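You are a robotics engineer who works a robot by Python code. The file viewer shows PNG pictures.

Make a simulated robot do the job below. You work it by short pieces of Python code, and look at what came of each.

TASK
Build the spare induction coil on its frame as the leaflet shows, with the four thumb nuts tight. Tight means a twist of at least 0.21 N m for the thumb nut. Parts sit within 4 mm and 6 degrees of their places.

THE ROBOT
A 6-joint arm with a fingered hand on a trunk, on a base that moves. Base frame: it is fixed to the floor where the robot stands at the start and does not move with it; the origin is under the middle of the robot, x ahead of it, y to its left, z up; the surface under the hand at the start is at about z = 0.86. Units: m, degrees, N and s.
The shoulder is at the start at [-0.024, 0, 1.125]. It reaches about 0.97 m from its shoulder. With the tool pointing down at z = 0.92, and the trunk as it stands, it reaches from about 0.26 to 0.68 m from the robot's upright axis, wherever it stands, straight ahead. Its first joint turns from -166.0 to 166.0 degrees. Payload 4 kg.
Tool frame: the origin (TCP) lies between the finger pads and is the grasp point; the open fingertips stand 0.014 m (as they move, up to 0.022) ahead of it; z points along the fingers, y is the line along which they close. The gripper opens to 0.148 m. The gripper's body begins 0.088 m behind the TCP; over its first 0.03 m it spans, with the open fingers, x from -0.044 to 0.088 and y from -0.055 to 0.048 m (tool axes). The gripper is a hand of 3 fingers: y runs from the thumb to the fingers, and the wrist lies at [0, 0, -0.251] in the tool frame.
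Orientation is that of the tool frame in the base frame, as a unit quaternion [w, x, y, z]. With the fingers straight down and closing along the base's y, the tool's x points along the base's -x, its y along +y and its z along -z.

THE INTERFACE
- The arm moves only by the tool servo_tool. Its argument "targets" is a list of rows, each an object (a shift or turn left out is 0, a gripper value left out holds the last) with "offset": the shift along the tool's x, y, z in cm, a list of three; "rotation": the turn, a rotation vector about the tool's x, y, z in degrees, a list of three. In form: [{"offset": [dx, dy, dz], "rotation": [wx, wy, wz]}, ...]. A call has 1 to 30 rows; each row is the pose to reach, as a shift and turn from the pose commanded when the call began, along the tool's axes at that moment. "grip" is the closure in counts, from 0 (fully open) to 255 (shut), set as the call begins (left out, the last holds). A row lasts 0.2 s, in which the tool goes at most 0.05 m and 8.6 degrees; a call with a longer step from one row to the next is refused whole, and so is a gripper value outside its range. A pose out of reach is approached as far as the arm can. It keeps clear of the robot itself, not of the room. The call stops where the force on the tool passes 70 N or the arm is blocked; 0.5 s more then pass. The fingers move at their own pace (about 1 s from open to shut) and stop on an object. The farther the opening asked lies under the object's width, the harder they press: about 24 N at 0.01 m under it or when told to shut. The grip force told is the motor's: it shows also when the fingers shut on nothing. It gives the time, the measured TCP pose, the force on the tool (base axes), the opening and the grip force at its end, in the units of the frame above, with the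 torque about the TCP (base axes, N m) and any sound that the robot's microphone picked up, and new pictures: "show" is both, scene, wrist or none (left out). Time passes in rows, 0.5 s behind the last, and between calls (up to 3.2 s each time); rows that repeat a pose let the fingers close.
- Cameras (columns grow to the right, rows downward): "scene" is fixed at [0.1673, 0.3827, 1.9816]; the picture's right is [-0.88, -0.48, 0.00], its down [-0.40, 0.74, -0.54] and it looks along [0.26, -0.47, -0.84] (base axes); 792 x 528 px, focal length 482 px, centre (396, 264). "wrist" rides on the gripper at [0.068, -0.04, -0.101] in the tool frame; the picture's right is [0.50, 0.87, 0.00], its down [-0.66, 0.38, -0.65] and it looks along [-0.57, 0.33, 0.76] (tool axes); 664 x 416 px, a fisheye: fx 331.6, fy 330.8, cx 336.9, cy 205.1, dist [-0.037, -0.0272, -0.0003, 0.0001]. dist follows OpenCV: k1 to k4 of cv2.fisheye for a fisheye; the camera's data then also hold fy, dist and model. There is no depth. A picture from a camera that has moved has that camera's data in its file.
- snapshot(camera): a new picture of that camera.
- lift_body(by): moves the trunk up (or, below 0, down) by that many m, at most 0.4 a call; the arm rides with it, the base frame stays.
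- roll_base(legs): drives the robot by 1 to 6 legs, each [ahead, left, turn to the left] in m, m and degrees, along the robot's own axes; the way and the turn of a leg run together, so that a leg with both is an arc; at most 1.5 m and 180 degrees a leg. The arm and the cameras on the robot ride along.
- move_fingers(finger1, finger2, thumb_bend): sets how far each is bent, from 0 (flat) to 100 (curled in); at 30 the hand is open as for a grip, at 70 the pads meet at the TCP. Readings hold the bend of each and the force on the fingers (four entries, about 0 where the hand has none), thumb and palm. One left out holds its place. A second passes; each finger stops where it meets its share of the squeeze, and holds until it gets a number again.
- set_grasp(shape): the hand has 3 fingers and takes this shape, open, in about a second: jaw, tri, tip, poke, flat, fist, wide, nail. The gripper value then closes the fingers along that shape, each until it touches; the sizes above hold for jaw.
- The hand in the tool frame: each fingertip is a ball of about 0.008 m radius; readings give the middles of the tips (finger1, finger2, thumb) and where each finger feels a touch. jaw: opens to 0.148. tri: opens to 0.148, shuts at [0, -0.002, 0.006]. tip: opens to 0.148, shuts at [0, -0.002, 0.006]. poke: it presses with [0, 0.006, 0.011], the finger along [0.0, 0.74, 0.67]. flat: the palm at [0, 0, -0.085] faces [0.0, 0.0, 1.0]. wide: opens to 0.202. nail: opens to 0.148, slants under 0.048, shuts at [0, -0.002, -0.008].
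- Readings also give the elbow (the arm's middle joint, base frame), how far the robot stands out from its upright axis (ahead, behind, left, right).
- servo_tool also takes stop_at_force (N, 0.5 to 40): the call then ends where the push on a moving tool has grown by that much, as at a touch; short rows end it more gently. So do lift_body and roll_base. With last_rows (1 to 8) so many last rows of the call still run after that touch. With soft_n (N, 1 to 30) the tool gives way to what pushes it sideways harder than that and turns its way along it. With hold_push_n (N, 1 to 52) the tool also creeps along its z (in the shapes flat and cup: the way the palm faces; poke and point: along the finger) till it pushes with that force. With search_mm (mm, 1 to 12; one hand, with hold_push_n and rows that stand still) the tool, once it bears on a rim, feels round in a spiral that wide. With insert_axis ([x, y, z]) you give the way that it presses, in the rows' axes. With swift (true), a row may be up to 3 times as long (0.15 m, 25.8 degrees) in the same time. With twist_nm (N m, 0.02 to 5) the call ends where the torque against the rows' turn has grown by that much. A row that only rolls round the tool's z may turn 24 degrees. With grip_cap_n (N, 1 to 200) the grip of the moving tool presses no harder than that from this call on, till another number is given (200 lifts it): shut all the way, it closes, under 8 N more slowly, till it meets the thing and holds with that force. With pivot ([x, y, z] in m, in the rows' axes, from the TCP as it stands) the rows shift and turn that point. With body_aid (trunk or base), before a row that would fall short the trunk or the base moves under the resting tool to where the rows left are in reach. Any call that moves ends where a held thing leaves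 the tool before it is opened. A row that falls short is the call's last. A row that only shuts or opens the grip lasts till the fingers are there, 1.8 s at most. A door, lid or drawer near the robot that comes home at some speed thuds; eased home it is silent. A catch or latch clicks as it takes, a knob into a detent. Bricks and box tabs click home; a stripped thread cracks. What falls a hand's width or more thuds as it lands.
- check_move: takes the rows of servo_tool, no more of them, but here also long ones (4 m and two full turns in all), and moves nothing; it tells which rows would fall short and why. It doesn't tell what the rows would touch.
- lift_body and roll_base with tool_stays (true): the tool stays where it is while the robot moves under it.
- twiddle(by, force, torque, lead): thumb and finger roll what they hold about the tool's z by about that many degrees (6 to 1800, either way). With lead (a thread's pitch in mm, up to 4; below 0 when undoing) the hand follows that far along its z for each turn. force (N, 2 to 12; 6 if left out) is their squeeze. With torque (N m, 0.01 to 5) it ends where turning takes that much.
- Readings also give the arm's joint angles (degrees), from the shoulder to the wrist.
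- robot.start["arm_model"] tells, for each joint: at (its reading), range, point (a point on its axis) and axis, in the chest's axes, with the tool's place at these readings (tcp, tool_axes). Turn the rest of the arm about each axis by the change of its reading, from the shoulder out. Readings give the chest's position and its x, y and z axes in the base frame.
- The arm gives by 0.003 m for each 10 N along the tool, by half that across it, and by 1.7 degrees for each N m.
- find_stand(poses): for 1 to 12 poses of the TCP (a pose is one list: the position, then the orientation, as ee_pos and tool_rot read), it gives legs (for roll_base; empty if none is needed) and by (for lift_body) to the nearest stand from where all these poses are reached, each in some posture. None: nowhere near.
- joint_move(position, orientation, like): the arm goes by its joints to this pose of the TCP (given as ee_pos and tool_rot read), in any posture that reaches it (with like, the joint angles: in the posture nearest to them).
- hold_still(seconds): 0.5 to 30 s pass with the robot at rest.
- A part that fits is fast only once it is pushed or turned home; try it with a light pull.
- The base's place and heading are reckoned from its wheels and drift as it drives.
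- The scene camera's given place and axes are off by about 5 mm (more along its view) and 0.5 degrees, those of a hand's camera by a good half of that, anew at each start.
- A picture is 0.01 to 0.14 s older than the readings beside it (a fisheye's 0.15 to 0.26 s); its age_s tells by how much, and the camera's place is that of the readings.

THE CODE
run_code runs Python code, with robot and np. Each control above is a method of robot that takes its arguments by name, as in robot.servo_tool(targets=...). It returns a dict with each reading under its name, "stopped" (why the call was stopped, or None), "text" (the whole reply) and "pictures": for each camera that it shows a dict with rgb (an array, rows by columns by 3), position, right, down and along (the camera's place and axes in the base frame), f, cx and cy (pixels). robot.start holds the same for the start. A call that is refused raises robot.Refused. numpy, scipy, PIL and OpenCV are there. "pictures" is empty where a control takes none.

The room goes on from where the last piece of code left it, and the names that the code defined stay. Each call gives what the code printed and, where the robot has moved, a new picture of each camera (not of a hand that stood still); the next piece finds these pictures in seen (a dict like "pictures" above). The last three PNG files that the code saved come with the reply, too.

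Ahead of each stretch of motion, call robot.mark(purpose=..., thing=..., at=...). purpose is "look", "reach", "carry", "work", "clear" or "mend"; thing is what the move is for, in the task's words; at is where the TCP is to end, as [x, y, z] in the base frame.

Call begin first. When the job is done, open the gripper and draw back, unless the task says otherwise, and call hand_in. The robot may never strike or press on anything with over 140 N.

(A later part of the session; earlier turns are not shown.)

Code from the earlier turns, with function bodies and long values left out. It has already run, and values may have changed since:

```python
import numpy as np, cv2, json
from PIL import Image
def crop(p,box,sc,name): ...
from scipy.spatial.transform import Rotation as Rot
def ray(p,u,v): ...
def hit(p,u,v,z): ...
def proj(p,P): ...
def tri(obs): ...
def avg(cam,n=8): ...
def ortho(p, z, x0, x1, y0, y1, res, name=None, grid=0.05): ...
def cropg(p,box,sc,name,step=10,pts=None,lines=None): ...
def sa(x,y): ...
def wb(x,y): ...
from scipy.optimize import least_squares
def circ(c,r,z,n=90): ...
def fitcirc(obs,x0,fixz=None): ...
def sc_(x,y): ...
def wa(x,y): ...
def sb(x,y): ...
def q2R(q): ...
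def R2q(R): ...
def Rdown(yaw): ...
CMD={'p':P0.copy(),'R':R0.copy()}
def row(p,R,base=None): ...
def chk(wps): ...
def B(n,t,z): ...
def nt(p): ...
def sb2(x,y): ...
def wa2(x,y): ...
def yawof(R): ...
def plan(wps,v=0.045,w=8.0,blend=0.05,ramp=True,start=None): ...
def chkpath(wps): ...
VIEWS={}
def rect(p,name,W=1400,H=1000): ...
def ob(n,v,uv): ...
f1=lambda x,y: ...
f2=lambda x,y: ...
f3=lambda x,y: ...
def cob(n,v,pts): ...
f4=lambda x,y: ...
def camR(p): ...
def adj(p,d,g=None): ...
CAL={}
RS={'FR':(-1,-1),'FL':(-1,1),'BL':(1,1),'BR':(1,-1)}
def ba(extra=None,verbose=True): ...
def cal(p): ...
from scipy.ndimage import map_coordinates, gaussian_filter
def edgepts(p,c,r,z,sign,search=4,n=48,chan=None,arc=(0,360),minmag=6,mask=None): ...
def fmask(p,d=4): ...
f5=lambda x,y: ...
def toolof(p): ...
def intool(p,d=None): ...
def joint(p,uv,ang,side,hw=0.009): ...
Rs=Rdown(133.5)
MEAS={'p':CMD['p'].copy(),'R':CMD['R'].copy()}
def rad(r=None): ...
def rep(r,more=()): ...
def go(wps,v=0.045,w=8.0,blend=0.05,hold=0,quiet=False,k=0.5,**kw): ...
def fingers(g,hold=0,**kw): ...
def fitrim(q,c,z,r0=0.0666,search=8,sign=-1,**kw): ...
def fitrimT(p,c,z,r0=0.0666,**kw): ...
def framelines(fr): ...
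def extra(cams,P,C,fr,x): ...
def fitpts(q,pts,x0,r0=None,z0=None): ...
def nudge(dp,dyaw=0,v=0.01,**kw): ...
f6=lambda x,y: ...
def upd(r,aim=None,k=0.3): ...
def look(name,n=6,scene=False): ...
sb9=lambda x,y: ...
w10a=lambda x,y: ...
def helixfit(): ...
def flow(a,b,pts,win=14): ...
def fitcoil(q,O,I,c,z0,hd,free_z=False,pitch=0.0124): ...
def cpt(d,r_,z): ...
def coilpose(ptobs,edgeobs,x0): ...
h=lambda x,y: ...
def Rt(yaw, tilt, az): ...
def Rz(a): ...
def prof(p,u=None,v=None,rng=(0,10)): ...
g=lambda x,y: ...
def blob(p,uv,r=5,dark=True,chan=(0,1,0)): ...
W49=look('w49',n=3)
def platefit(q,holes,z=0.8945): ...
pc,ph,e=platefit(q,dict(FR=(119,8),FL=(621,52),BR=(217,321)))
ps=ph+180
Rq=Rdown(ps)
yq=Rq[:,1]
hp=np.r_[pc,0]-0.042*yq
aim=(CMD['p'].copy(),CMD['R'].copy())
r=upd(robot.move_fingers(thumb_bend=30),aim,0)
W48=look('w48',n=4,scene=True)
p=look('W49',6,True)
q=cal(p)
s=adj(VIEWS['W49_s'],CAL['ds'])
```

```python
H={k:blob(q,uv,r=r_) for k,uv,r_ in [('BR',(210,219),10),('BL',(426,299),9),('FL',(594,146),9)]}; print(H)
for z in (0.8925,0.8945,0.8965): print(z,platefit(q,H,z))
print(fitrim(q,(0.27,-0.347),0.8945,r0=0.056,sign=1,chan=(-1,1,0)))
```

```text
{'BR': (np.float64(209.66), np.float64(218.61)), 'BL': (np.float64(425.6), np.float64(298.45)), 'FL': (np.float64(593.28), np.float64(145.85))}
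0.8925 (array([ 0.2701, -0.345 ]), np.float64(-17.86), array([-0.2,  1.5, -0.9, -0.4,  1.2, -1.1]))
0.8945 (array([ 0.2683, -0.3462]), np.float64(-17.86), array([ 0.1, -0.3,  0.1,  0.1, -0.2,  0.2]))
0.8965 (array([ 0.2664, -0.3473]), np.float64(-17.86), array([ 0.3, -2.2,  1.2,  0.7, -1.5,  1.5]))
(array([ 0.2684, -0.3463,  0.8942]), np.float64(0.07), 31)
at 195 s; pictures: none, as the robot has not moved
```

```python
PC=np.array([0.2683,-0.3462]); PY=-17.86
def inpl(P): return np.round(Rz(-PY)[:2,:2]@(np.array(P)[:2]-PC),4)
for uv in [(180,222),(617,141),(427,313),(230,70),(200,150)]: print(uv,inpl(hit(q,*uv,0.8945)))
for uv in [(432,222),(455,198)]: print('batten',uv,inpl(hit(q,*uv,0.858)),inpl(hit(q,*uv,0.878)))
for uv in [(421,15),(450,18),(445,60),(418,56),(522,125),(548,112),(553,127),(525,142)]: print('slot',uv,inpl(hit(q,*uv,0.8945)))
cropg(q,(280,0,560,260),4,'a.png',step=20)
```

```text
(180, 222) [ 0.096  -0.0988]
(617, 141) [-0.0999  0.0989]
(427, 313) [0.099  0.0995]
(230, 70) [-0.0074 -0.1008]
(200, 150) [ 0.0384 -0.1001]
batten (432, 222) [0.0417 0.0605] [0.029  0.0435]
batten (455, 198) [0.0154 0.0595] [0.0058 0.0426]
slot (421, 15) [-0.0671 -0.0457]
slot (450, 18) [-0.0736 -0.0354]
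slot (445, 60) [-0.0571 -0.0259]
slot (418, 56) [-0.0516 -0.0364]
slot (522, 125) [-0.057   0.0279]
slot (548, 112) [-0.0724  0.0354]
slot (553, 127) [-0.0688  0.0451]
slot (525, 142) [-0.0513  0.0372]
at 195 s; pictures: a.png
```

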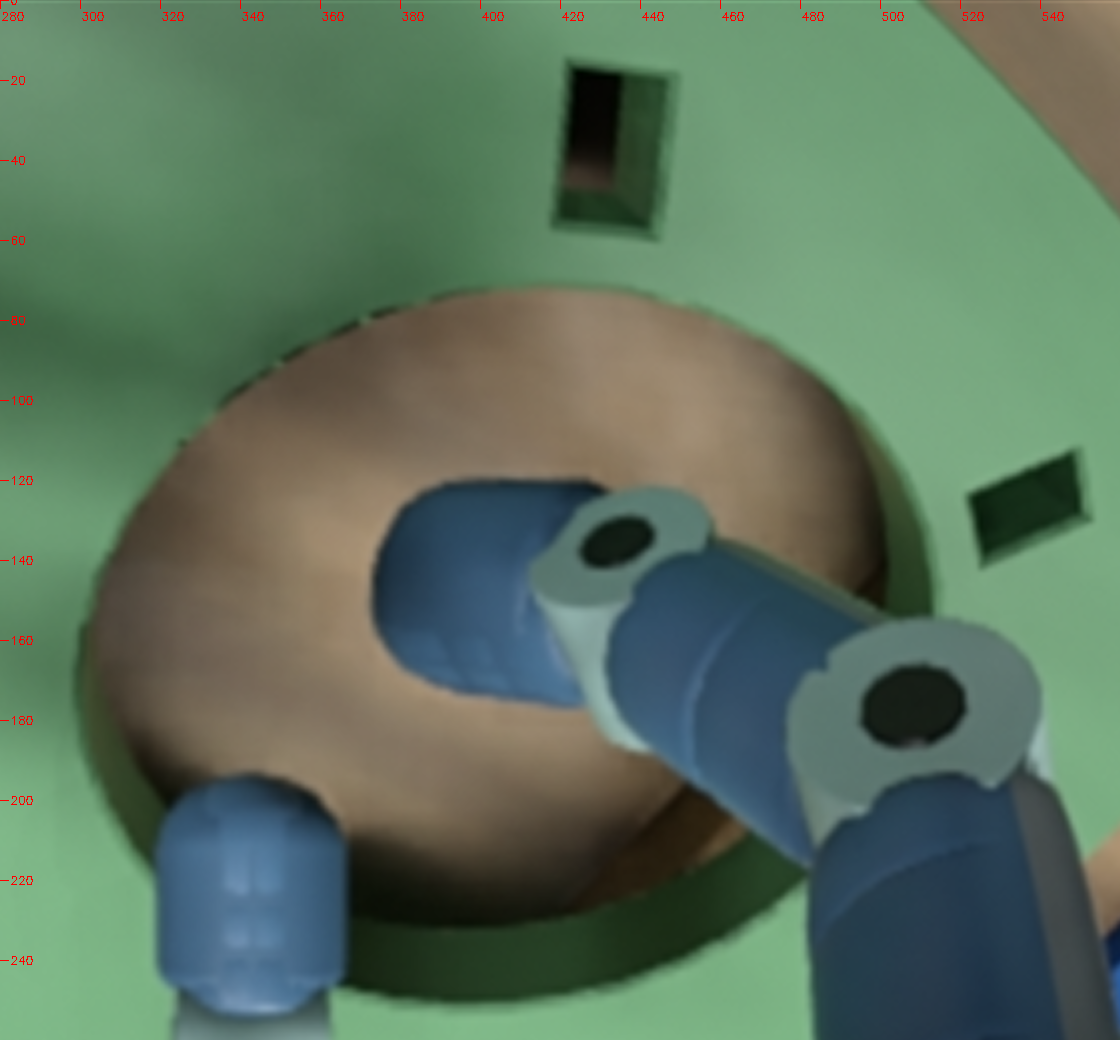

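```python
CMD['p']=MEAS['p'].copy(); CMD['R']=MEAS['R'].copy()
psi=PY+180; RP=Rdown(psi); th=np.radians(psi+90)
GP=np.r_[PC+0.042*np.array([np.cos(th),np.sin(th)]),0.878]
robot.mark(purpose='reach',thing='top plate',at=GP.round(4).tolist())
r=go([(np.r_[GP[:2],0.912],RP),(GP,RP)],v=0.012,stop_at_force=8,k=0)
print(r['fingertips'])
if not r['stopped']:
    r=upd(robot.move_fingers(finger1=0,finger2=0),(CMD['p'].copy(),CMD['R'].copy()),0); rep(r); print(r['fingertips'],r['bend'])
p=look('W50',4)
```

```text
t=196.8 stop: None read [0.2556, -0.3849, 0.878] cam [ 0.2553 -0.385   0.8785] yaw 162.35 z [-0.0051  0.001  -1.    ] F [-0.2, 0.4, -0.6] T [0.01, -0.01, 0.0] w 0.0833 ff 0.0 fingers [0.1, 0.0, 0.1, 0.0, 0.0, 0.0] rad [0.0215 0.0204 0.0861] q [30.0, 15.4, 0.0, 145.1, 15.8, 13.7, -117.5]
[[0.0186, 0.0107, 0.0057], [-0.0178, 0.0099, 0.0059], [-0.0004, -0.0861, 0.0053]]
t=198.1 stop: None read [0.2559, -0.3852, 0.8785] cam [ 0.2558 -0.3848  0.8793] yaw 162.22 z [-2.3e-03 -6.0e-04 -1.0e+00] F [0.8, -0.1, 0.7] T [-0.03, -0.09, -0.05] w 0.1011 ff 17.4 fingers [17.1, 18.2, 0.0, 0.0, 0.0, 0.0] rad [0.0442 0.0456 0.0861] q [30.1, 15.3, 0.0, 145.1, 16.1, 13.7, -117.7]
   mean force : [0.49, -1.01, 0.28]
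   touch : [[0.0543, 0.0265, -0.0132], [-0.0558, 0.0279, -0.0132], None]
[[0.0371, 0.024, 0.0104], [-0.0379, 0.0254, 0.0105], [-0.0004, -0.0861, 0.0053]] [49.0, 49.0, 31.0]
at 198 s; pictures: scene, wrist
```

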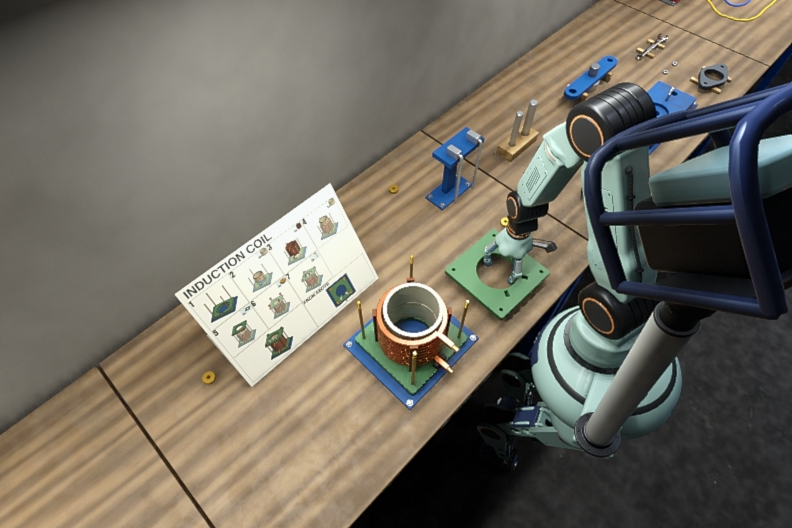

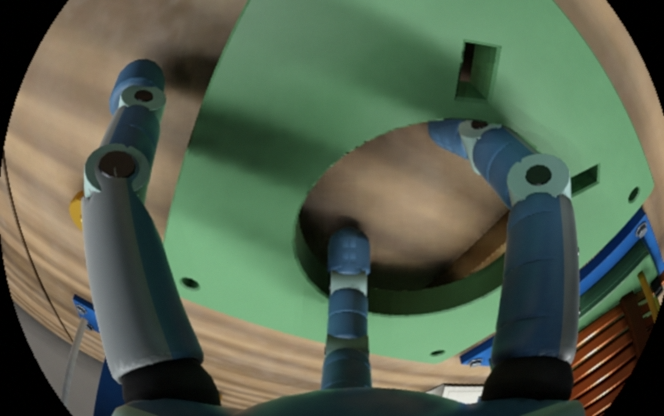

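```python
A0=(CMD['p'].copy(),CMD['R'].copy())
r=upd(robot.hold_still(seconds=0.5),A0,0); rep(r); print(r['fingertips'],r['bend'])
r=upd(robot.move_fingers(thumb_bend=70),A0,0); rep(r); print(r['fingertips'],r['bend'])
p=look('W51',4)
```

```text
t=198.6 stop: None read [0.256, -0.385, 0.8805] cam [ 0.2562 -0.3845  0.88  ] yaw 162.17 z [-2.6e-03  9.0e-04 -1.0e+00] F [0.9, 2.2, 3.0] T [0.04, -0.09, 0.0] w 0.0999 ff 18.7 fingers [17.2, 19.7, 0.1, 0.1, 0.0, 0.0] rad [0.0439 0.0453 0.0861] q [30.0, 15.2, 0.0, 145.1, 16.6, 13.7, -118.1]
   mean force : [1.4, 1.27, 2.75]
   touch : [[0.0542, 0.026, -0.0137], [-0.0552, 0.027, -0.0136], None]
[[0.0371, 0.0235, 0.0107], [-0.0386, 0.0237, 0.0102], [-0.0004, -0.0861, 0.0053]] [50.0, 49.0, 31.0]
t=199.7 stop: None read [0.2539, -0.3862, 0.8807] cam [ 0.2548 -0.3859  0.8805] yaw 162.23 z [ 0.     -0.0011 -1.    ] F [-2.6, -4.6, 8.1] T [0.1, -0.02, -0.08] w 0.0835 ff 35.0 fingers [22.1, 25.3, 0.0, 0.0, 22.8, 0.0] rad [0.051  0.0497 0.0581] q [30.2, 15.1, 0.0, 145.1, 16.3, 13.7, -118.1]
   mean force : [-0.81, -2.52, 4.4]
   touch : [[0.0533, 0.0313, -0.012], [-0.0541, 0.0296, -0.0115], [-0.0003, -0.052, -0.0097]]
[[0.0391, 0.0328, 0.0119], [-0.0389, 0.0309, 0.012], [0.0003, -0.0581, 0.0123]] [46.0, 46.0, 55.0]
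at 200 s; pictures: scene, wrist
```

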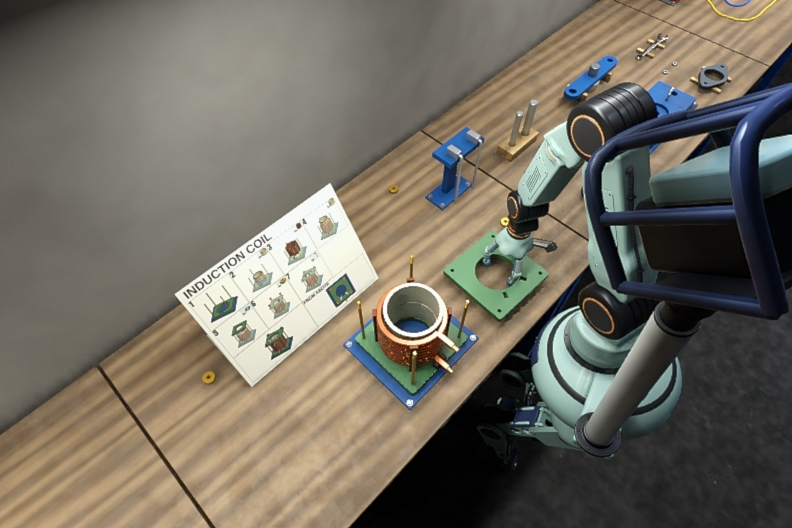

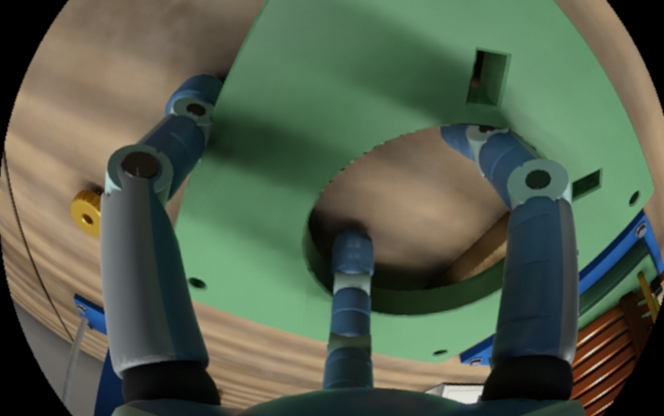

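```python
def plate3(p,holes,x0=None):
    q=cal(p); A=np.array([list(np.array(RS[k])*0.0823)+[0] for k in holes]); U=np.array([holes[k] for k in holes],float)
    return q,A,U
robot.mark(purpose='carry',thing='top plate',at=[0.366,-0.106,1.04])
r=go([(CMD['p']+[0,0,0.016],CMD['R'])],v=0.006,hold=2,k=0); print(r['fingertips'],r['bend'])
p=look('W52',4,True)
```

```text
t=201.3 stop: None read [0.2561, -0.3851, 0.896] cam [ 0.2565 -0.3851  0.8964] yaw 162.39 z [-3.5e-03 -5.0e-04 -1.0e+00] F [0.1, -0.2, -5.8] T [-0.09, -0.02, -0.02] w 0.0804 ff 24.1 fingers [15.3, 15.8, 0.0, 0.1, 16.7, 0.0] rad [0.056  0.0575 0.0474] q [30.1, 12.1, 0.0, 144.9, 12.8, 17.0, -114.5]
   mean force : [-0.52, -0.82, -4.2]
   touch : [[0.0519, 0.0363, -0.0032], [-0.0516, 0.0359, -0.004], [-0.0001, -0.0436, 0.0051]]
[[0.0405, 0.0387, 0.0109], [-0.0422, 0.0391, 0.0122], [0.0, -0.0474, 0.0121]] [43.0, 43.0, 59.0]
at 201 s; pictures: scene, wrist
```

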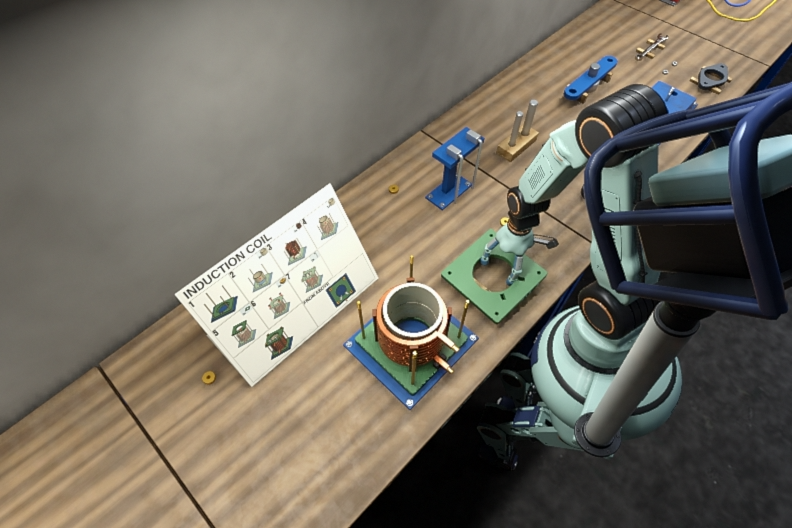

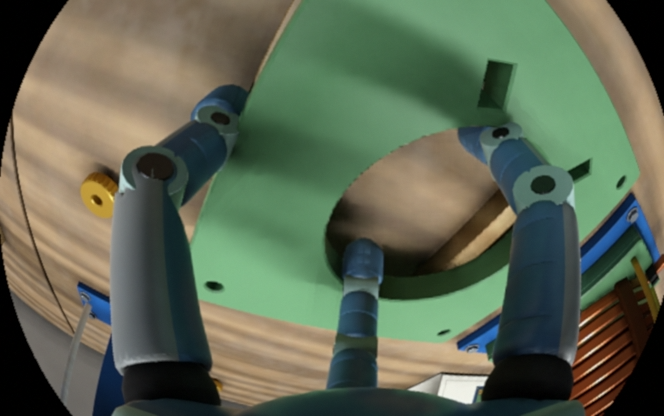

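```python
def plate6(q,holes,x0,bore=True,verbose=True):
    A=np.array([list(np.array(RS[k])*0.0823)+[0] for k in holes]); U=np.array([holes[k] for k in holes],float)
    def T(x): return Rot.from_euler('zyx',x[3:],degrees=True).as_matrix()
    def f(x,e=None):
        R=T(x); res=(proj(q,x[:3]+A@R.T)-U).ravel()
        if e is not None:
            for u,v in e:
                d=ray(q,u,v); n=R[:,2]; s_=((x[:3]-q['position'])@n)/(d@n); P=q['position']+s_*d
                res=np.r_[res,(np.linalg.norm(P-x[:3])-0.056)/s_*331*0.5]
        return res
    o=least_squares(f,x0,x_scale=[.001,.001,.001,1,1,1]); x=o.x
    if bore:
        e=edgepts3(q,x[:3],T(x),0.056)
        o=least_squares(f,x,args=(e,),loss='soft_l1',f_scale=0.3,x_scale=[.001,.001,.001,1,1,1]); x=o.x
        if verbose: print('n',len(e),'res',np.round(o.fun[:2*len(A)],2),np.round(np.median(np.abs(o.fun[2*len(A):])),2))
    return np.round(x,4),T(x)
def edgepts3(p,c,R,r,search=3,n=60):
    g=gaussian_filter(p['rgb'].astype(float)[...,1],0.6); mask=fmask(p); out=[]
    for a in np.linspace(0,2*np.pi,n,endpoint=False):
        d=R@np.array([np.cos(a),np.sin(a),0]); t=R@np.array([-np.sin(a),np.cos(a),0]); P=c+r*d
        u=proj(p,P); tt=proj(p,P+1e-3*t)-u; tt/=np.linalg.norm(tt); nn=np.array([tt[1],-tt[0]])
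        if nn@(proj(p,P+1e-3*d)-u)<0: nn=-nn
        ss=np.arange(-search,search+.01,0.2); U=u+ss[:,None]*nn
        if U.min()<1 or U[:,0].max()>g.shape[1]-2 or U[:,1].max()>g.shape[0]-2 or mask[U[:,1].astype(int),U[:,0].astype(int)].any(): continue
        gr=np.gradient(map_coordinates(g,[U[:,1],U[:,0]],order=3,prefilter=False),ss); i=gr.argmax()
        if gr[i]<8 or i<2 or i>len(ss)-3: continue
        w=np.clip(gr-0.6*gr[i],0,None); w[np.abs(ss-ss[i])>2]=0; out.append(tuple(u+(w@ss/w.sum())*nn))
    return out
q=cal(VIEWS['W52'])
H={k:blob(q,uv,r=r_) for k,uv,r_ in [('BR',(214,286),11),('BL',(443,333),8),('FL',(621,182),9)]}
print(plate6(q,H,[0.272,-0.335,0.9,-18,0,0])[0])
cropg(q,(100,0,664,380),2.3,'a.png',step=50)
```

```text
n 15 res [-0.08 -0.49  0.03 -0.51 -0.15 -0.3 ] 0.1
[  0.2737  -0.3329   0.8997 -17.8475   1.5975  -5.1238]
at 201 s; pictures: a.png
```

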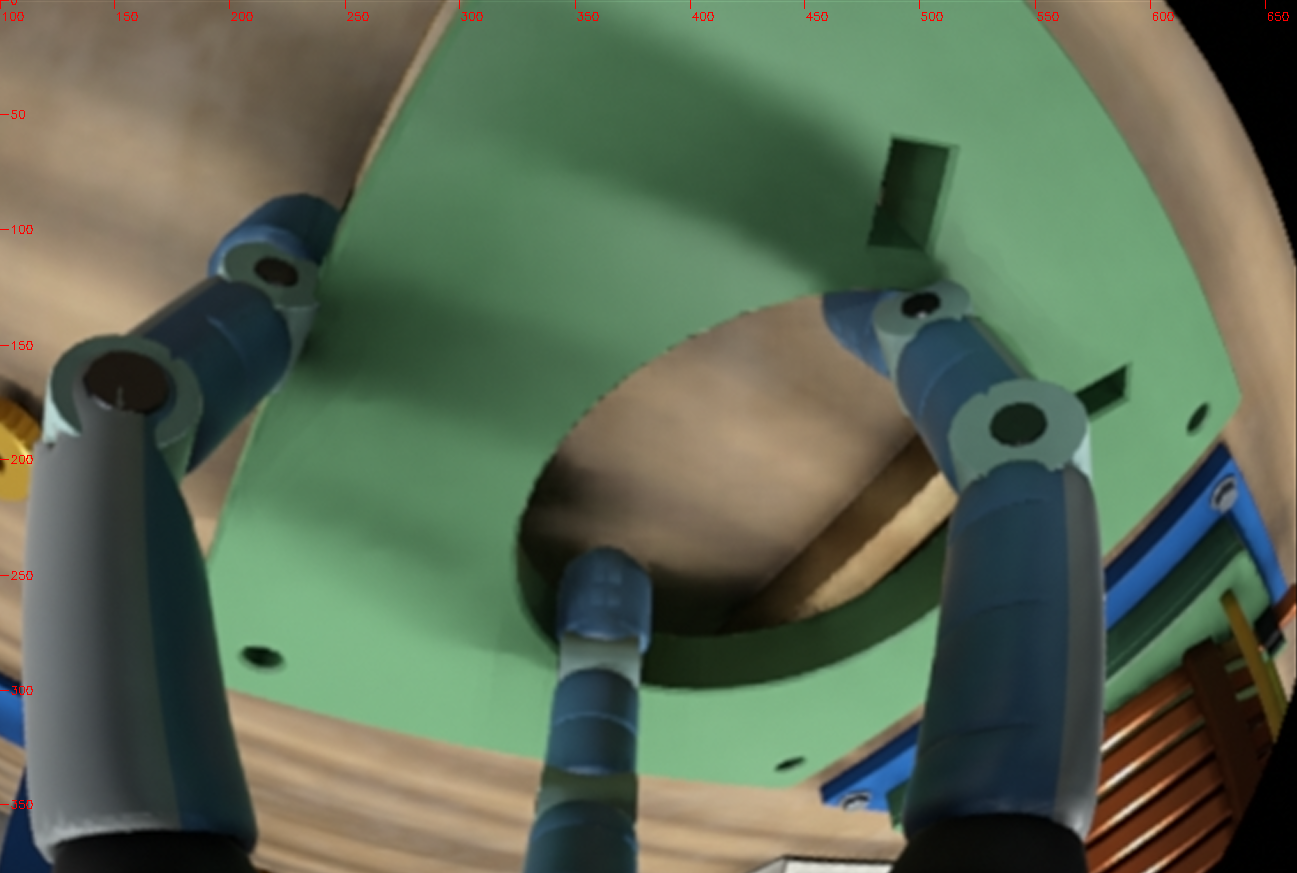

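```python
for k in VIEWS:
    if not k.endswith('_s') and 'tips' in VIEWS[k] and int(''.join(c for c in k if c.isdigit()) or 0)>=36: print(k,np.round(VIEWS[k]['tp'],3),VIEWS[k]['tips'].tolist())
ims=[VIEWS[k]['rgb'] for k in ['W42','W43','W44','W45','W46','W47'] if k in VIEWS]
Image.fromarray(np.vstack([np.hstack(ims[i:i+2]) for i in range(0,len(ims)-1,2)])).save('a.png')
print([k for k in robot.start.keys()])
```

```text
w36 [ 0.632 -0.377  0.978] [[0.061, 0.0357, 0.0061], [-0.059, 0.0353, 0.0059], [-0.0001, -0.0705, 0.0072]]
w37 [ 0.381 -0.063  1.118] [[0.061, 0.0357, 0.0061], [-0.059, 0.0353, 0.0059], [-0.0001, -0.0705, 0.0072]]
w38 [ 0.376 -0.069  1.041] [[0.0613, 0.0368, 0.0057], [-0.0582, 0.0364, 0.0061], [-0.0007, -0.0707, 0.0077]]
w39 [ 0.376 -0.069  1.04 ] [[0.0692, 0.041, 0.0057], [-0.0698, 0.0406, 0.0061], [-0.0004, -0.0811, 0.0062]]
w40 [ 0.371 -0.075  1.138] [[0.0697, 0.0407, 0.0061], [-0.0701, 0.0402, 0.0059], [-0.0004, -0.0811, 0.0062]]
w41 [ 0.258 -0.354  0.96 ] [[0.0458, 0.0257, 0.0062], [-0.0473, 0.026, 0.0064], [0.0, -0.0533, 0.0061]]
w42 [ 0.258 -0.354  0.96 ] [[0.017, 0.0148, 0.0151], [-0.0194, 0.01, 0.0151], [-0.0002, 0.0309, -0.0084]]
w43 [ 0.258 -0.354  0.96 ] [[0.0288, 0.0169, 0.0116], [-0.0287, 0.0163, 0.0105], [-0.0006, -0.0044, 0.0099]]
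w44 [ 0.258 -0.354  0.96 ] [[0.0247, 0.0133, 0.0055], [-0.0249, 0.0148, 0.0064], [0.0001, -0.0465, 0.0069]]
w45 [ 0.259 -0.356  0.877] [[0.0143, 0.0096, 0.0063], [-0.0147, 0.0092, 0.0063], [0.0004, -0.0174, 0.0065]]
w46 [ 0.257 -0.357  0.881] [[0.0349, 0.0166, 0.0129], [-0.0335, 0.0177, 0.0134], [-0.0006, -0.0451, 0.0111]]
w47 [ 0.255 -0.358  0.881] [[0.0447, 0.041, 0.0128], [-0.0453, 0.0431, 0.0128], [-0.0005, -0.0362, -0.0188]]
w49 [ 0.259 -0.358  0.88 ] [[0.0202, 0.0131, 0.0057], [-0.0197, 0.0118, 0.0063], [-0.0003, -0.0194, 0.0054]]
w48 [ 0.255 -0.385  0.924] [[0.0186, 0.0107, 0.0057], [-0.0178, 0.0099, 0.0059], [0.0003, -0.0729, 0.0086]]
W49 [ 0.255 -0.385  0.924] [[0.0186, 0.0107, 0.0057], [-0.0178, 0.0099, 0.0059], [0.0003, -0.0729, 0.0086]]
W50 [ 0.256 -0.385  0.879] [[0.0371, 0.024, 0.0104], [-0.0379, 0.0254, 0.0105], [-0.0004, -0.0861, 0.0053]]
W51 [ 0.255 -0.386  0.881] [[0.0391, 0.0328, 0.0119], [-0.0389, 0.0309, 0.012], [0.0003, -0.0581, 0.0123]]
W52 [ 0.256 -0.385  0.896] [[0.0405, 0.0387, 0.0109], [-0.0422, 0.0391, 0.0122], [0.0, -0.0474, 0.0121]]
Traceback (most recent call last):
  File "code92", line 5, in <module>
    Image.fromarray(np.vstack([np.hstack(ims[i:i+2]) for i in range(0,len(ims)-1,2)])).save('a.png')
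                    ~~~~~~~~~^^^^^^^^^^^^^^^^^^^^^^^^^^^^^^^^^^^^^^^^^^^^^^^^^^^^^^^^
ValueError: need at least one array to concatenate
at 201 s; pictures: none, as the robot has not moved
```

```python
ims=[VIEWS[k]['rgb'] for k in ['w42','w43','w44','w46','w47','W52']]
Image.fromarray(np.vstack([np.hstack(ims[i:i+2]) for i in range(0,len(ims)-1,2)])).save('a.png')
print([k for k in robot.start.keys()])
print(robot.start['text'][:3000])
```

```text
['stopped', 'text', 'time', 'ee_pos', 'tool_rot', 'ft_force', 'torque', 'width', 'finger_force', 'shape', 'bend', 'finger forces', 'fingertips', 'joint angles', 'elbow', 'trunk travel left (down, up)', 'robot x, y, heading', 'stands out', 'chest position', 'chest axes', 'pictures', 'arm_model']
time: 0.0
ee_pos: [0.1446, -0.3139, 1.3023]
tool_rot: [0.0, 0.001, 1.0, 0.0]
ft_force: [1.2, -0.3, 0.0]
torque: [0.03, 0.0, -0.02]
width: 0.1483
finger_force: 0.1
shape: jaw
bend: [30.0, 30.0, 30.0]
finger forces: [0.0, 0.1, 0.0, 0.1, 0.0, 0.1]
fingertips: [[0.0715, 0.0416, 0.0058], [-0.0708, 0.0408, 0.0061], [0.0002, -0.0818, 0.0053]]
joint angles: [70.5, -7.0, 0.0, 91.5, 7.2, 92.9, -160.0]
elbow: [0.0249, 0.0053, 1.4979]
trunk travel left (down, up): [-0.275, 0.042]
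robot x, y, heading: [0.0011, -0.0035, -0.1]
stands out: [0.26, 0.278, 0.357, 0.405]
chest position: [-0.0531, -0.0002, 1.1297]
chest axes: [[0.9912, 0.0, -0.1322], [0.0, 1.0, 0.0], [0.1322, 0.0, 0.9912]]
at 201 s; pictures: a.png
```

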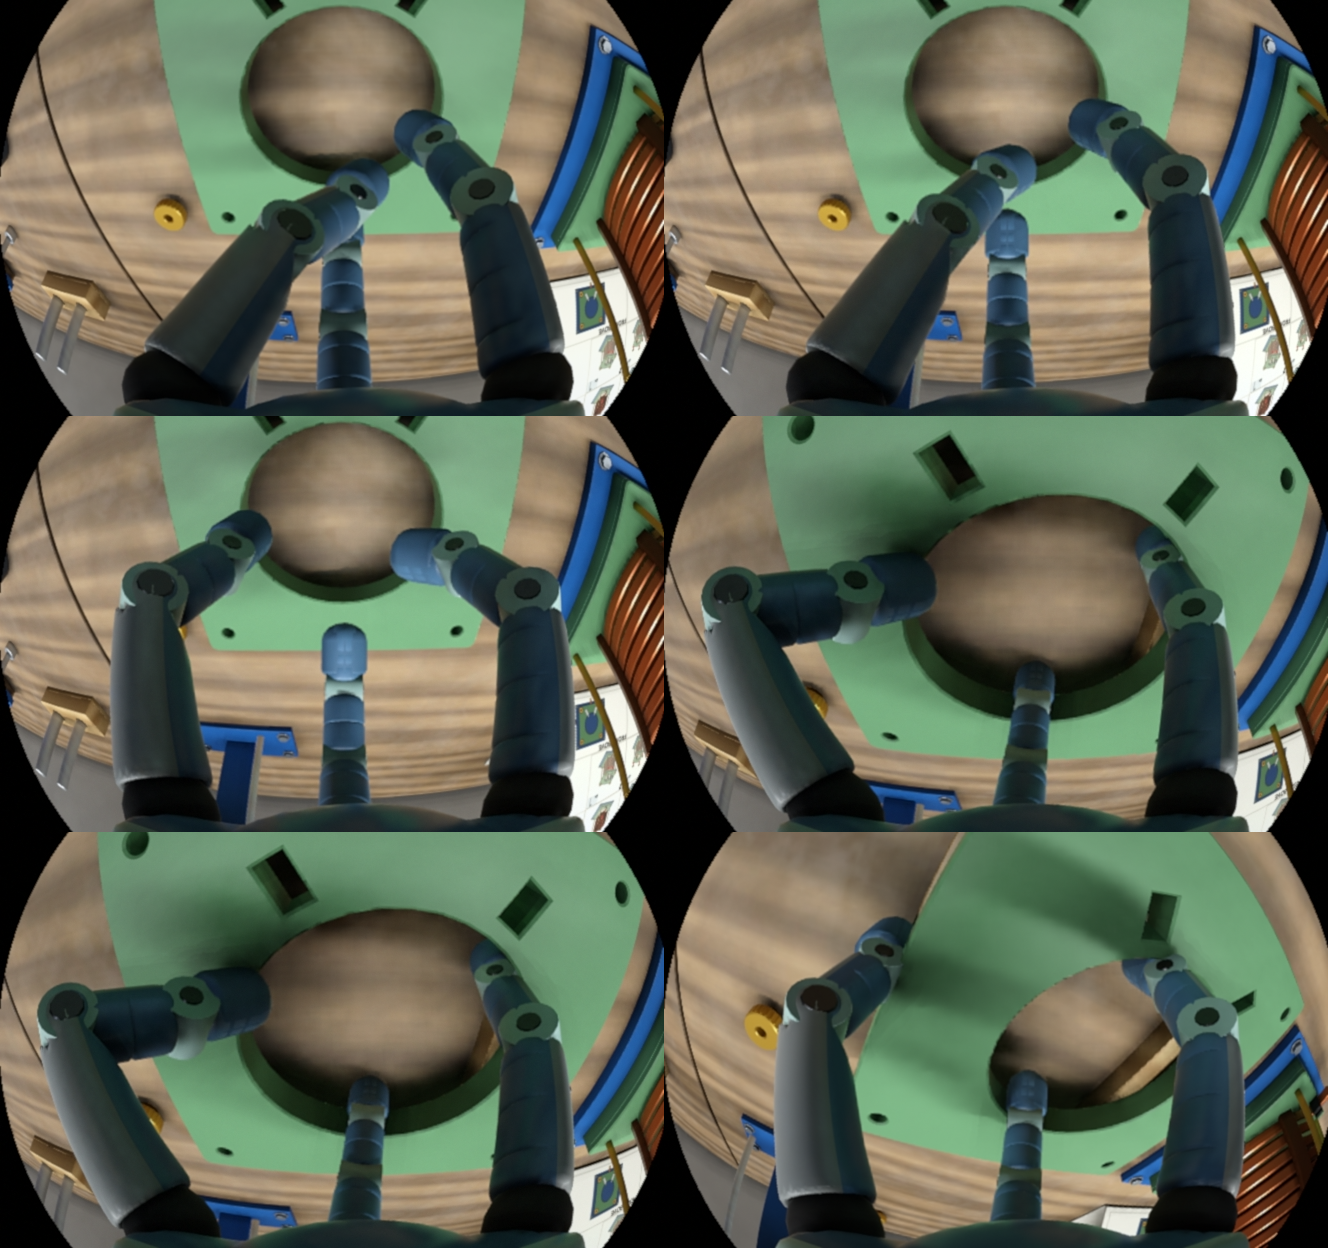

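```python
q=cal(VIEWS['W52'])
a=cropg(q,(200,0,320,120),7,None,step=10); b=cropg(q,(400,180,520,300),7,None,step=10)
Image.fromarray(np.hstack([a,b])).save('a.png')
for uv in [(262,72),(290,8)]: print('R batten outer',uv,inpl(hit(q,*uv,0.878)))
for uv in [(420,265),(497,193)]: print('L batten inner foot',uv,inpl(hit(q,*uv,0.858)))
for uv in [(440,272),(508,205)]: print('L batten inner top',uv,inpl(hit(q,*uv,0.878)))
s=adj(VIEWS['W52_s'],CAL['ds']); cropg(s,(430,220,570,340),8,'b.png',step=10)
```

```text
R batten outer (262, 72) [-0.016  -0.0865]
R batten outer (290, 8) [-0.0435 -0.0889]
L batten inner foot (420, 265) [0.0602 0.0583]
L batten inner foot (497, 193) [-0.0145  0.0579]
L batten inner top (440, 272) [0.0421 0.055 ]
L batten inner top (508, 205) [-0.0194  0.0508]
at 201 s; pictures: a.png, b.png
```

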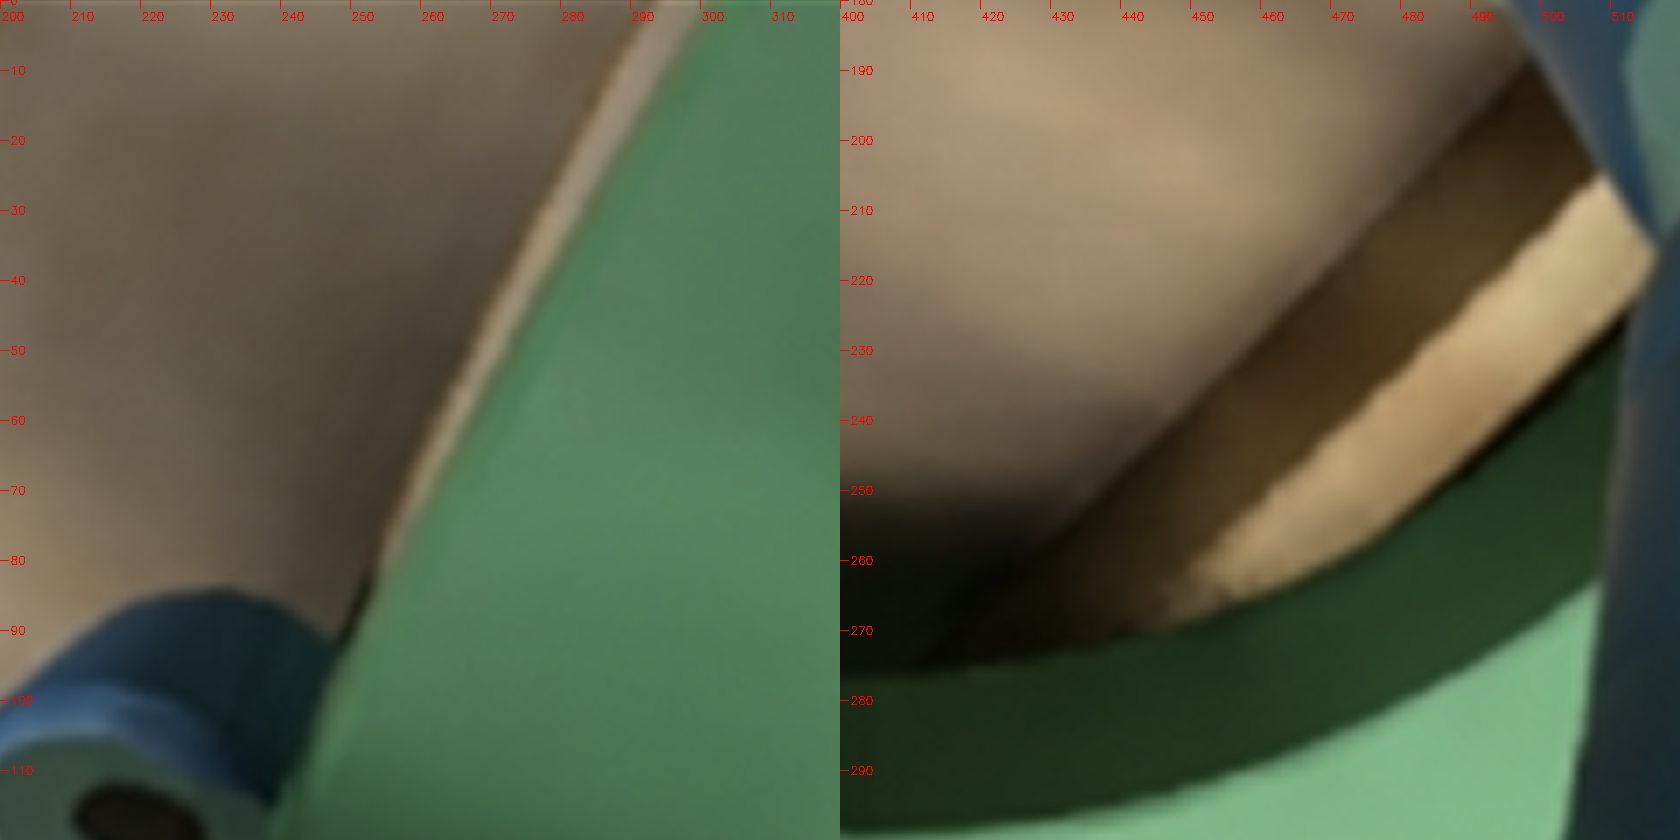

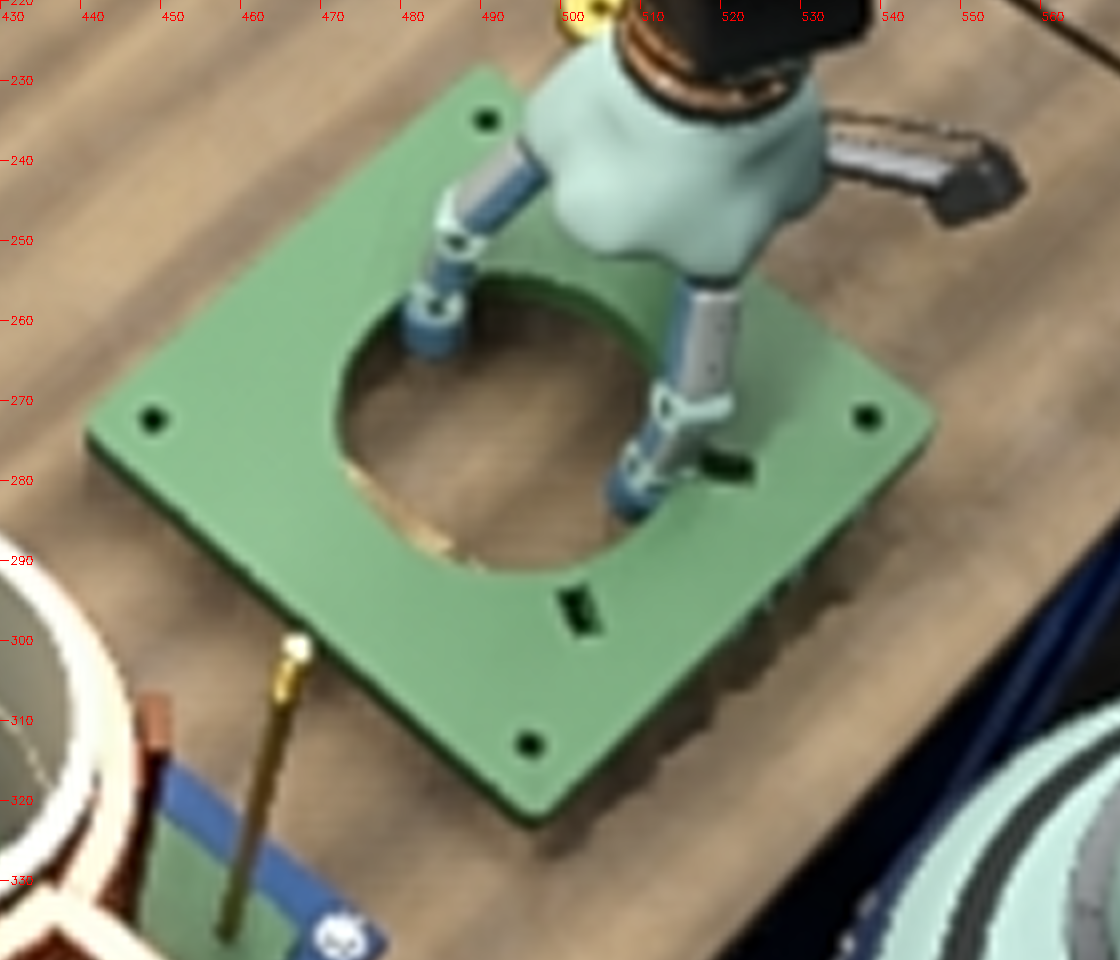

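```python
robot.mark(purpose='mend',thing='top plate',at=[0.253,-0.394,0.886])
ty=RP[:,1]
r=go([(np.r_[(CMD['p']-0.005*ty)[:2],0.893],RP),(np.r_[(CMD['p']-0.009*ty)[:2],0.886],RP)],v=0.005,k=0,stop_at_force=15)
r=fingers(0,hold=3); print(r['fingertips'],r['bend'])
p=look('W53',4,True)
```

```text
t=202.4 stop: None read [0.2537, -0.3918, 0.8925] cam [ 0.2542 -0.3923  0.8926] yaw 162.33 z [ 0.002   0.0148 -0.9999] F [-0.4, 1.5, 3.2] T [0.56, -0.1, 0.08] w 0.0809 ff 26.7 fingers [17.8, 18.6, 0.1, 0.0, 16.7, 0.0] rad [0.0597 0.0601 0.0434] q [32.3, 13.4, 0.0, 144.3, 16.9, 16.9, -120.6]
   touch : [[0.052, 0.0387, -0.005], [-0.0516, 0.0387, -0.0048], [0.0011, -0.0412, 0.0075]]
t=208.5 stop: None read [0.2534, -0.3931, 0.8883] cam [ 0.253  -0.3942  0.888 ] yaw 162.31 z [-5.8e-03 -6.0e-04 -1.0e+00] F [-0.2, -1.9, -0.6] T [-0.05, 0.0, -0.01] w 0.1344 ff 0.1 fingers [48.6, 47.9, 0.0, 0.1, 0.0, 0.0] rad [0.0714 0.0719 0.1   ] q [31.8, 14.1, 0.0, 144.6, 14.6, 15.5, -118.0]
   mean force : [0.01, -2.1, 0.19]
   touch : [[0.0549, 0.0505, 0.0008], [-0.0549, 0.0518, 0.0006], None]
[[0.0457, 0.0549, 0.0093], [-0.0458, 0.0554, 0.0083], [-0.0004, -0.1, -0.0057]] [37.0, 37.0, 34.0]
at 214 s; pictures: scene, wrist
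```

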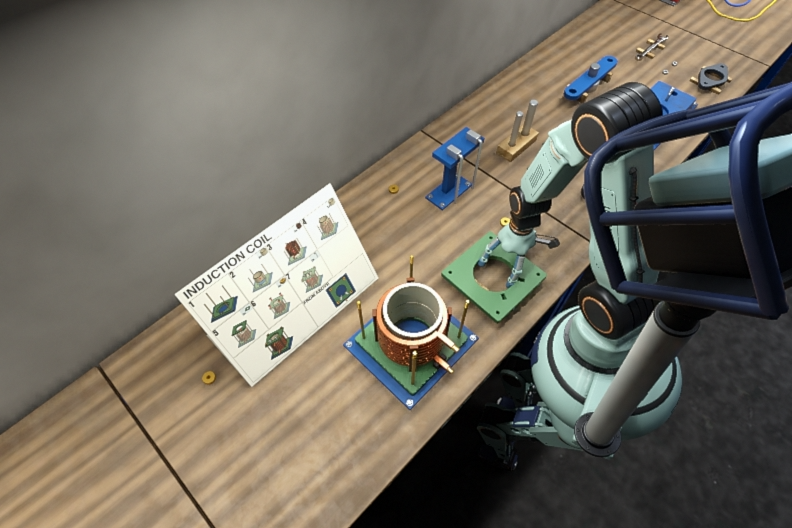

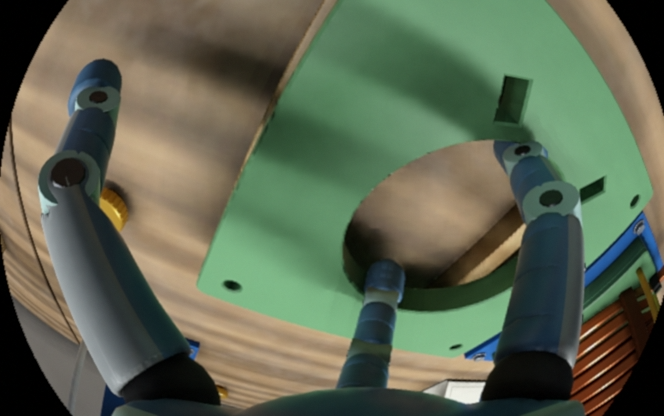

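```python
q=cal(VIEWS['W53'])
H={k:blob(q,uv,r=r_) for k,uv,r_ in [('BR',(232,286),12),('BL',(455,347),8),('FL',(634,201),9)]}
x53,_=plate6(q,H,[0.272,-0.335,0.895,-18,0,0]); print(x53, MEAS['R'].T@(x53[:3]-MEAS['p']))
robot.mark(purpose='carry',thing='top plate',at=[0.36,-0.125,1.05])
CMD['p']=MEAS['p'].copy()
r=go([(CMD['p']+[0,0,0.016],RP)],v=0.006,hold=2,k=0); print(r['fingertips'],r['bend'])
p=look('W54',4,True); q=cal(p)
H={k:blob(q,uv,r=r_) for k,uv,r_ in [('BR',H['BR'],13),('BL',H['BL'],9),('FL',H['FL'],9)]}; print(H)
x54,_=plate6(q,H,x53+[0,0,0.014,0,0,0]); print(x54, MEAS['R'].T@(x54[:3]-MEAS['p']))
```

```text
n 26 res [-0.12 -0.25 -0.01 -0.29 -0.25 -0.63] 0.16
[  0.2726  -0.333    0.8953 -17.8164   0.0454   0.1069] [-3.18819184e-05  6.42082185e-02 -7.45155100e-03]
t=215.9 stop: None read [0.2526, -0.3943, 0.8998] cam [ 0.2526 -0.3943  0.9   ] yaw 162.38 z [-0.0083 -0.0162 -0.9998] F [-0.8, -0.1, -9.8] T [-0.57, 0.19, 0.0] w 0.1346 ff 0.0 fingers [48.2, 48.2, 0.1, 0.0, 0.0, 0.0] rad [0.0714 0.0712 0.1   ] q [31.4, 11.5, 0.0, 144.7, 9.8, 17.4, -112.8]
   mean force : [0.24, 0.03, -9.9]
   touch : [[0.0554, 0.0506, 0.0005], [-0.0554, 0.0512, 0.0001], None]
[[0.0457, 0.0549, 0.0093], [-0.0454, 0.0548, 0.0093], [-0.0004, -0.1, -0.0057]] [37.0, 37.0, 34.0]
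{'BR': (np.float64(230.44), np.float64(287.95)), 'BL': (np.float64(453.93), np.float64(342.59)), 'FL': (np.float64(631.48), np.float64(197.35))}
n 24 res [-0.1  -0.15 -0.08 -0.61 -0.15 -0.39] 0.17
[  0.2719  -0.333    0.9058 -17.9349   1.0392  -2.7765] [ 0.0001532   0.06418279 -0.00693539]
at 221 s; pictures: scene, wrist
```

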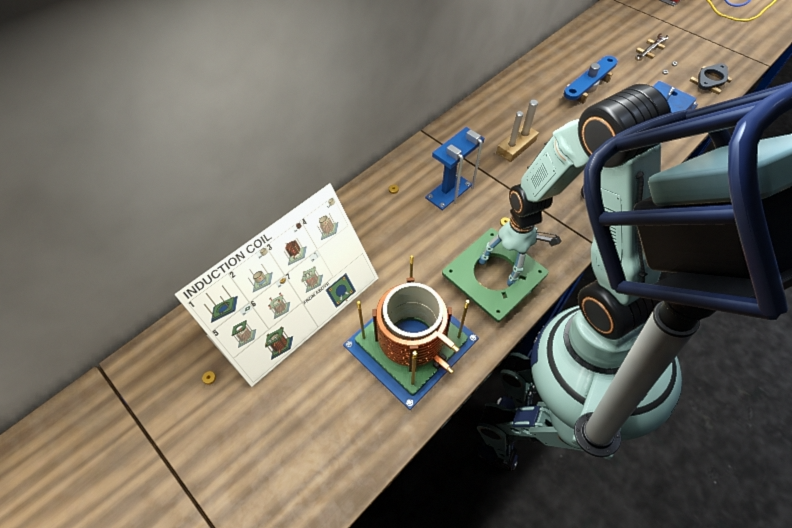

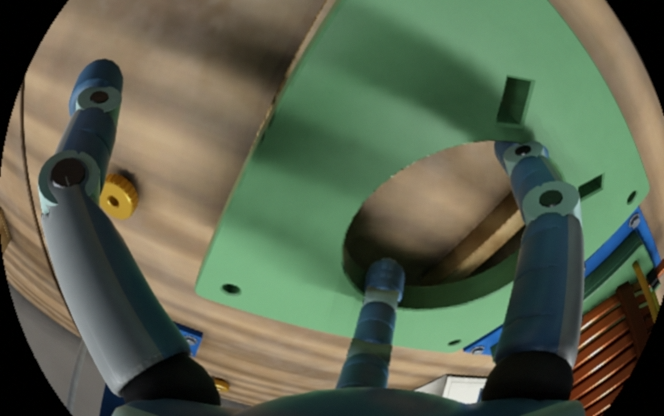

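```python
def meas_plate(name,H0,x0,n=4,scene=False):
    p=look(name,n,scene); q=cal(p)
    H={k:blob(q,H0[k],r=r_) for k,r_ in [('BR',13),('BL',9),('FL',9)]}
    x,R=plate6(q,H,x0); Rin=p['tR'].T@R; tin=p['tR'].T@(x[:3]-p['tp'])
    print(name,x,'in hand',np.round(tin,4),'normal in hand',np.round(Rin[:,2],4),'H',{k:tuple(map(float,v)) for k,v in H.items()})
    return x,R,H,tin,Rin
r=upd(robot.hold_still(seconds=0.5),(CMD['p'].copy(),CMD['R'].copy()),0); rep(r)
x55,R55,H,tin,Rin=meas_plate('W55',H,x54)
```

```text
t=223.8 stop: None read [0.2525, -0.3942, 0.8997] cam [ 0.2525 -0.3943  0.9   ] yaw 162.38 z [-0.0084 -0.0162 -0.9998] F [-0.1, 0.2, -10.2] T [-0.58, 0.2, 0.01] w 0.1343 ff 0.0 fingers [48.4, 48.3, 0.0, 0.0, 0.0, 0.1] rad [0.0714 0.0712 0.0987] q [31.4, 11.5, 0.0, 144.7, 9.9, 17.4, -112.9]
   mean force : [0.16, 0.06, -9.83]
   touch : [[0.0543, 0.051, 0.0002], [-0.0546, 0.0516, 0.0002], None]
n 25 res [-0.19 -0.11 -0.07 -0.51 -0.15 -0.54] 0.16
W55 [  0.2717  -0.333    0.9056 -17.9804   1.1541  -3.399 ] in hand [ 0.0003  0.0641 -0.0068] normal in hand [ 0.0018  0.0447 -0.999 ] H {'BR': (230.18, 289.06), 'BL': (453.65, 341.39), 'FL': (630.63, 196.15)}
at 227 s; pictures: scene, wrist
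```

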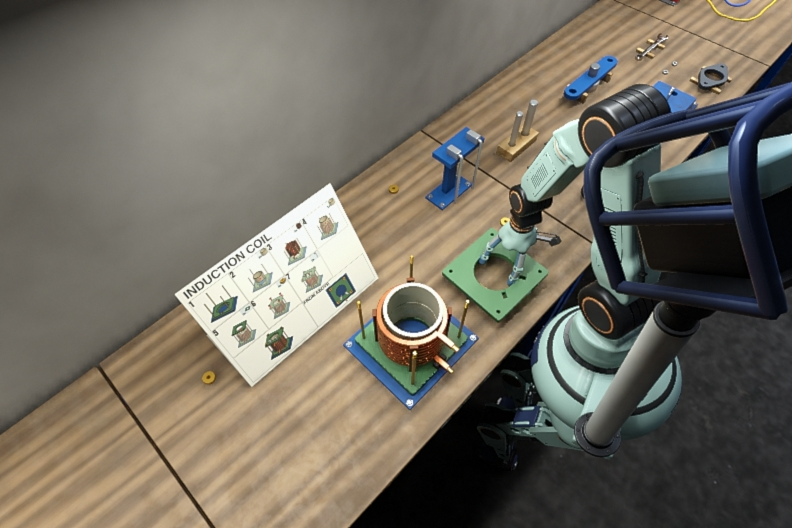

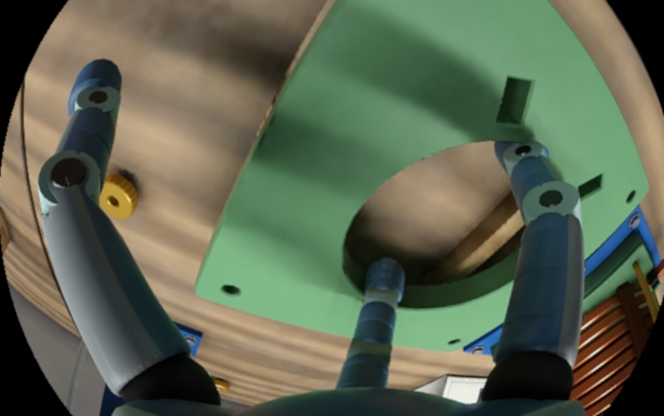

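```python
def plate_target(xm,Rm,cdes,yaw,lead=0.0):
    Rd=Rz(yaw)@Rot.from_euler('x',lead,degrees=True).as_matrix(); dR=Rd@Rm.T
    return np.array(cdes)-dR@(xm[:3]-MEAS['p'])+(CMD['p']-MEAS['p']), dR@CMD['R']
FC2=np.array([0.378,-0.066]); FY=-15.35
pt,Rt_=plate_target(x55,R55,[*FC2,1.1035],FY,lead=1.0); print(pt,yawof(Rt_),Rt_[:,2])
w1=(CMD['p']+[0.004,0.012,0.17],Rt_); w2=(np.r_[CMD['p'][:2]+[0.022,0.055],pt[2]+0.016],Rt_); w3=(pt+[-0.012,-0.03,0.014],Rt_)
print(chkpath([w1,w2,w3,(pt,Rt_)]))
robot.mark(purpose='carry',thing='top plate',at=(pt-[0,0,0.045]).round(4).tolist())
r=go([w1,w2,w3,(pt,Rt_)],v=0.024,blend=0.05,k=0)
x56,R56,H,tin,Rin=meas_plate('W56',H,[*FC2,1.1035,FY,0,0],n=3,scene=True)
```

```text
[ 0.36236194 -0.12735964  1.09677799] 164.80186122074375 [ 0.0219725   0.07693739 -0.99679378]
would fall short: row 2, 3, 4 (row 2: the arm would meet the robot's body; short by 0.044 m and 0.0 degrees; another posture of the arm reaches the last pose; with body_aid the robot looks for a place from which the rows are in reach)
t=231.3 stop: None read [0.264, -0.37, 1.0801] cam [ 0.2636 -0.3701  1.0791] yaw 165.00 z [ 0.0159  0.0629 -0.9979] F [-0.4, -1.0, -9.9] T [-0.5, 0.15, -0.02] w 0.1343 ff 0.1 fingers [43.3, 43.4, 0.0, 0.0, 0.1, 0.0] rad [0.0728 0.0724 0.1001] q [32.6, -13.6, 0.0, 133.2, 9.3, 55.5, -112.8]
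   touch : [[0.0555, 0.0517, 0.003], [-0.0558, 0.0531, 0.0066], None]
   out of reach, approached as far as the arm can : row 9 (row 9: the arm would meet the robot's body; short by 0.011 m and 0.0 degrees)
n 7 res [ 0.02  0.1  -0.14  2.2  -1.3  -0.3 ] 1.15
W56 [  0.2261  -0.285    1.1181 -42.2823   2.9043 -16.407 ] in hand [ 0.0583  0.0749 -0.0342] normal in hand [ 0.0249  0.3472 -0.9375] H {'BR': (266.59, 282.82), 'BL': (453.99, 341.09), 'FL': (643.26, 197.19)}
at 235 s; pictures: scene, wrist
```

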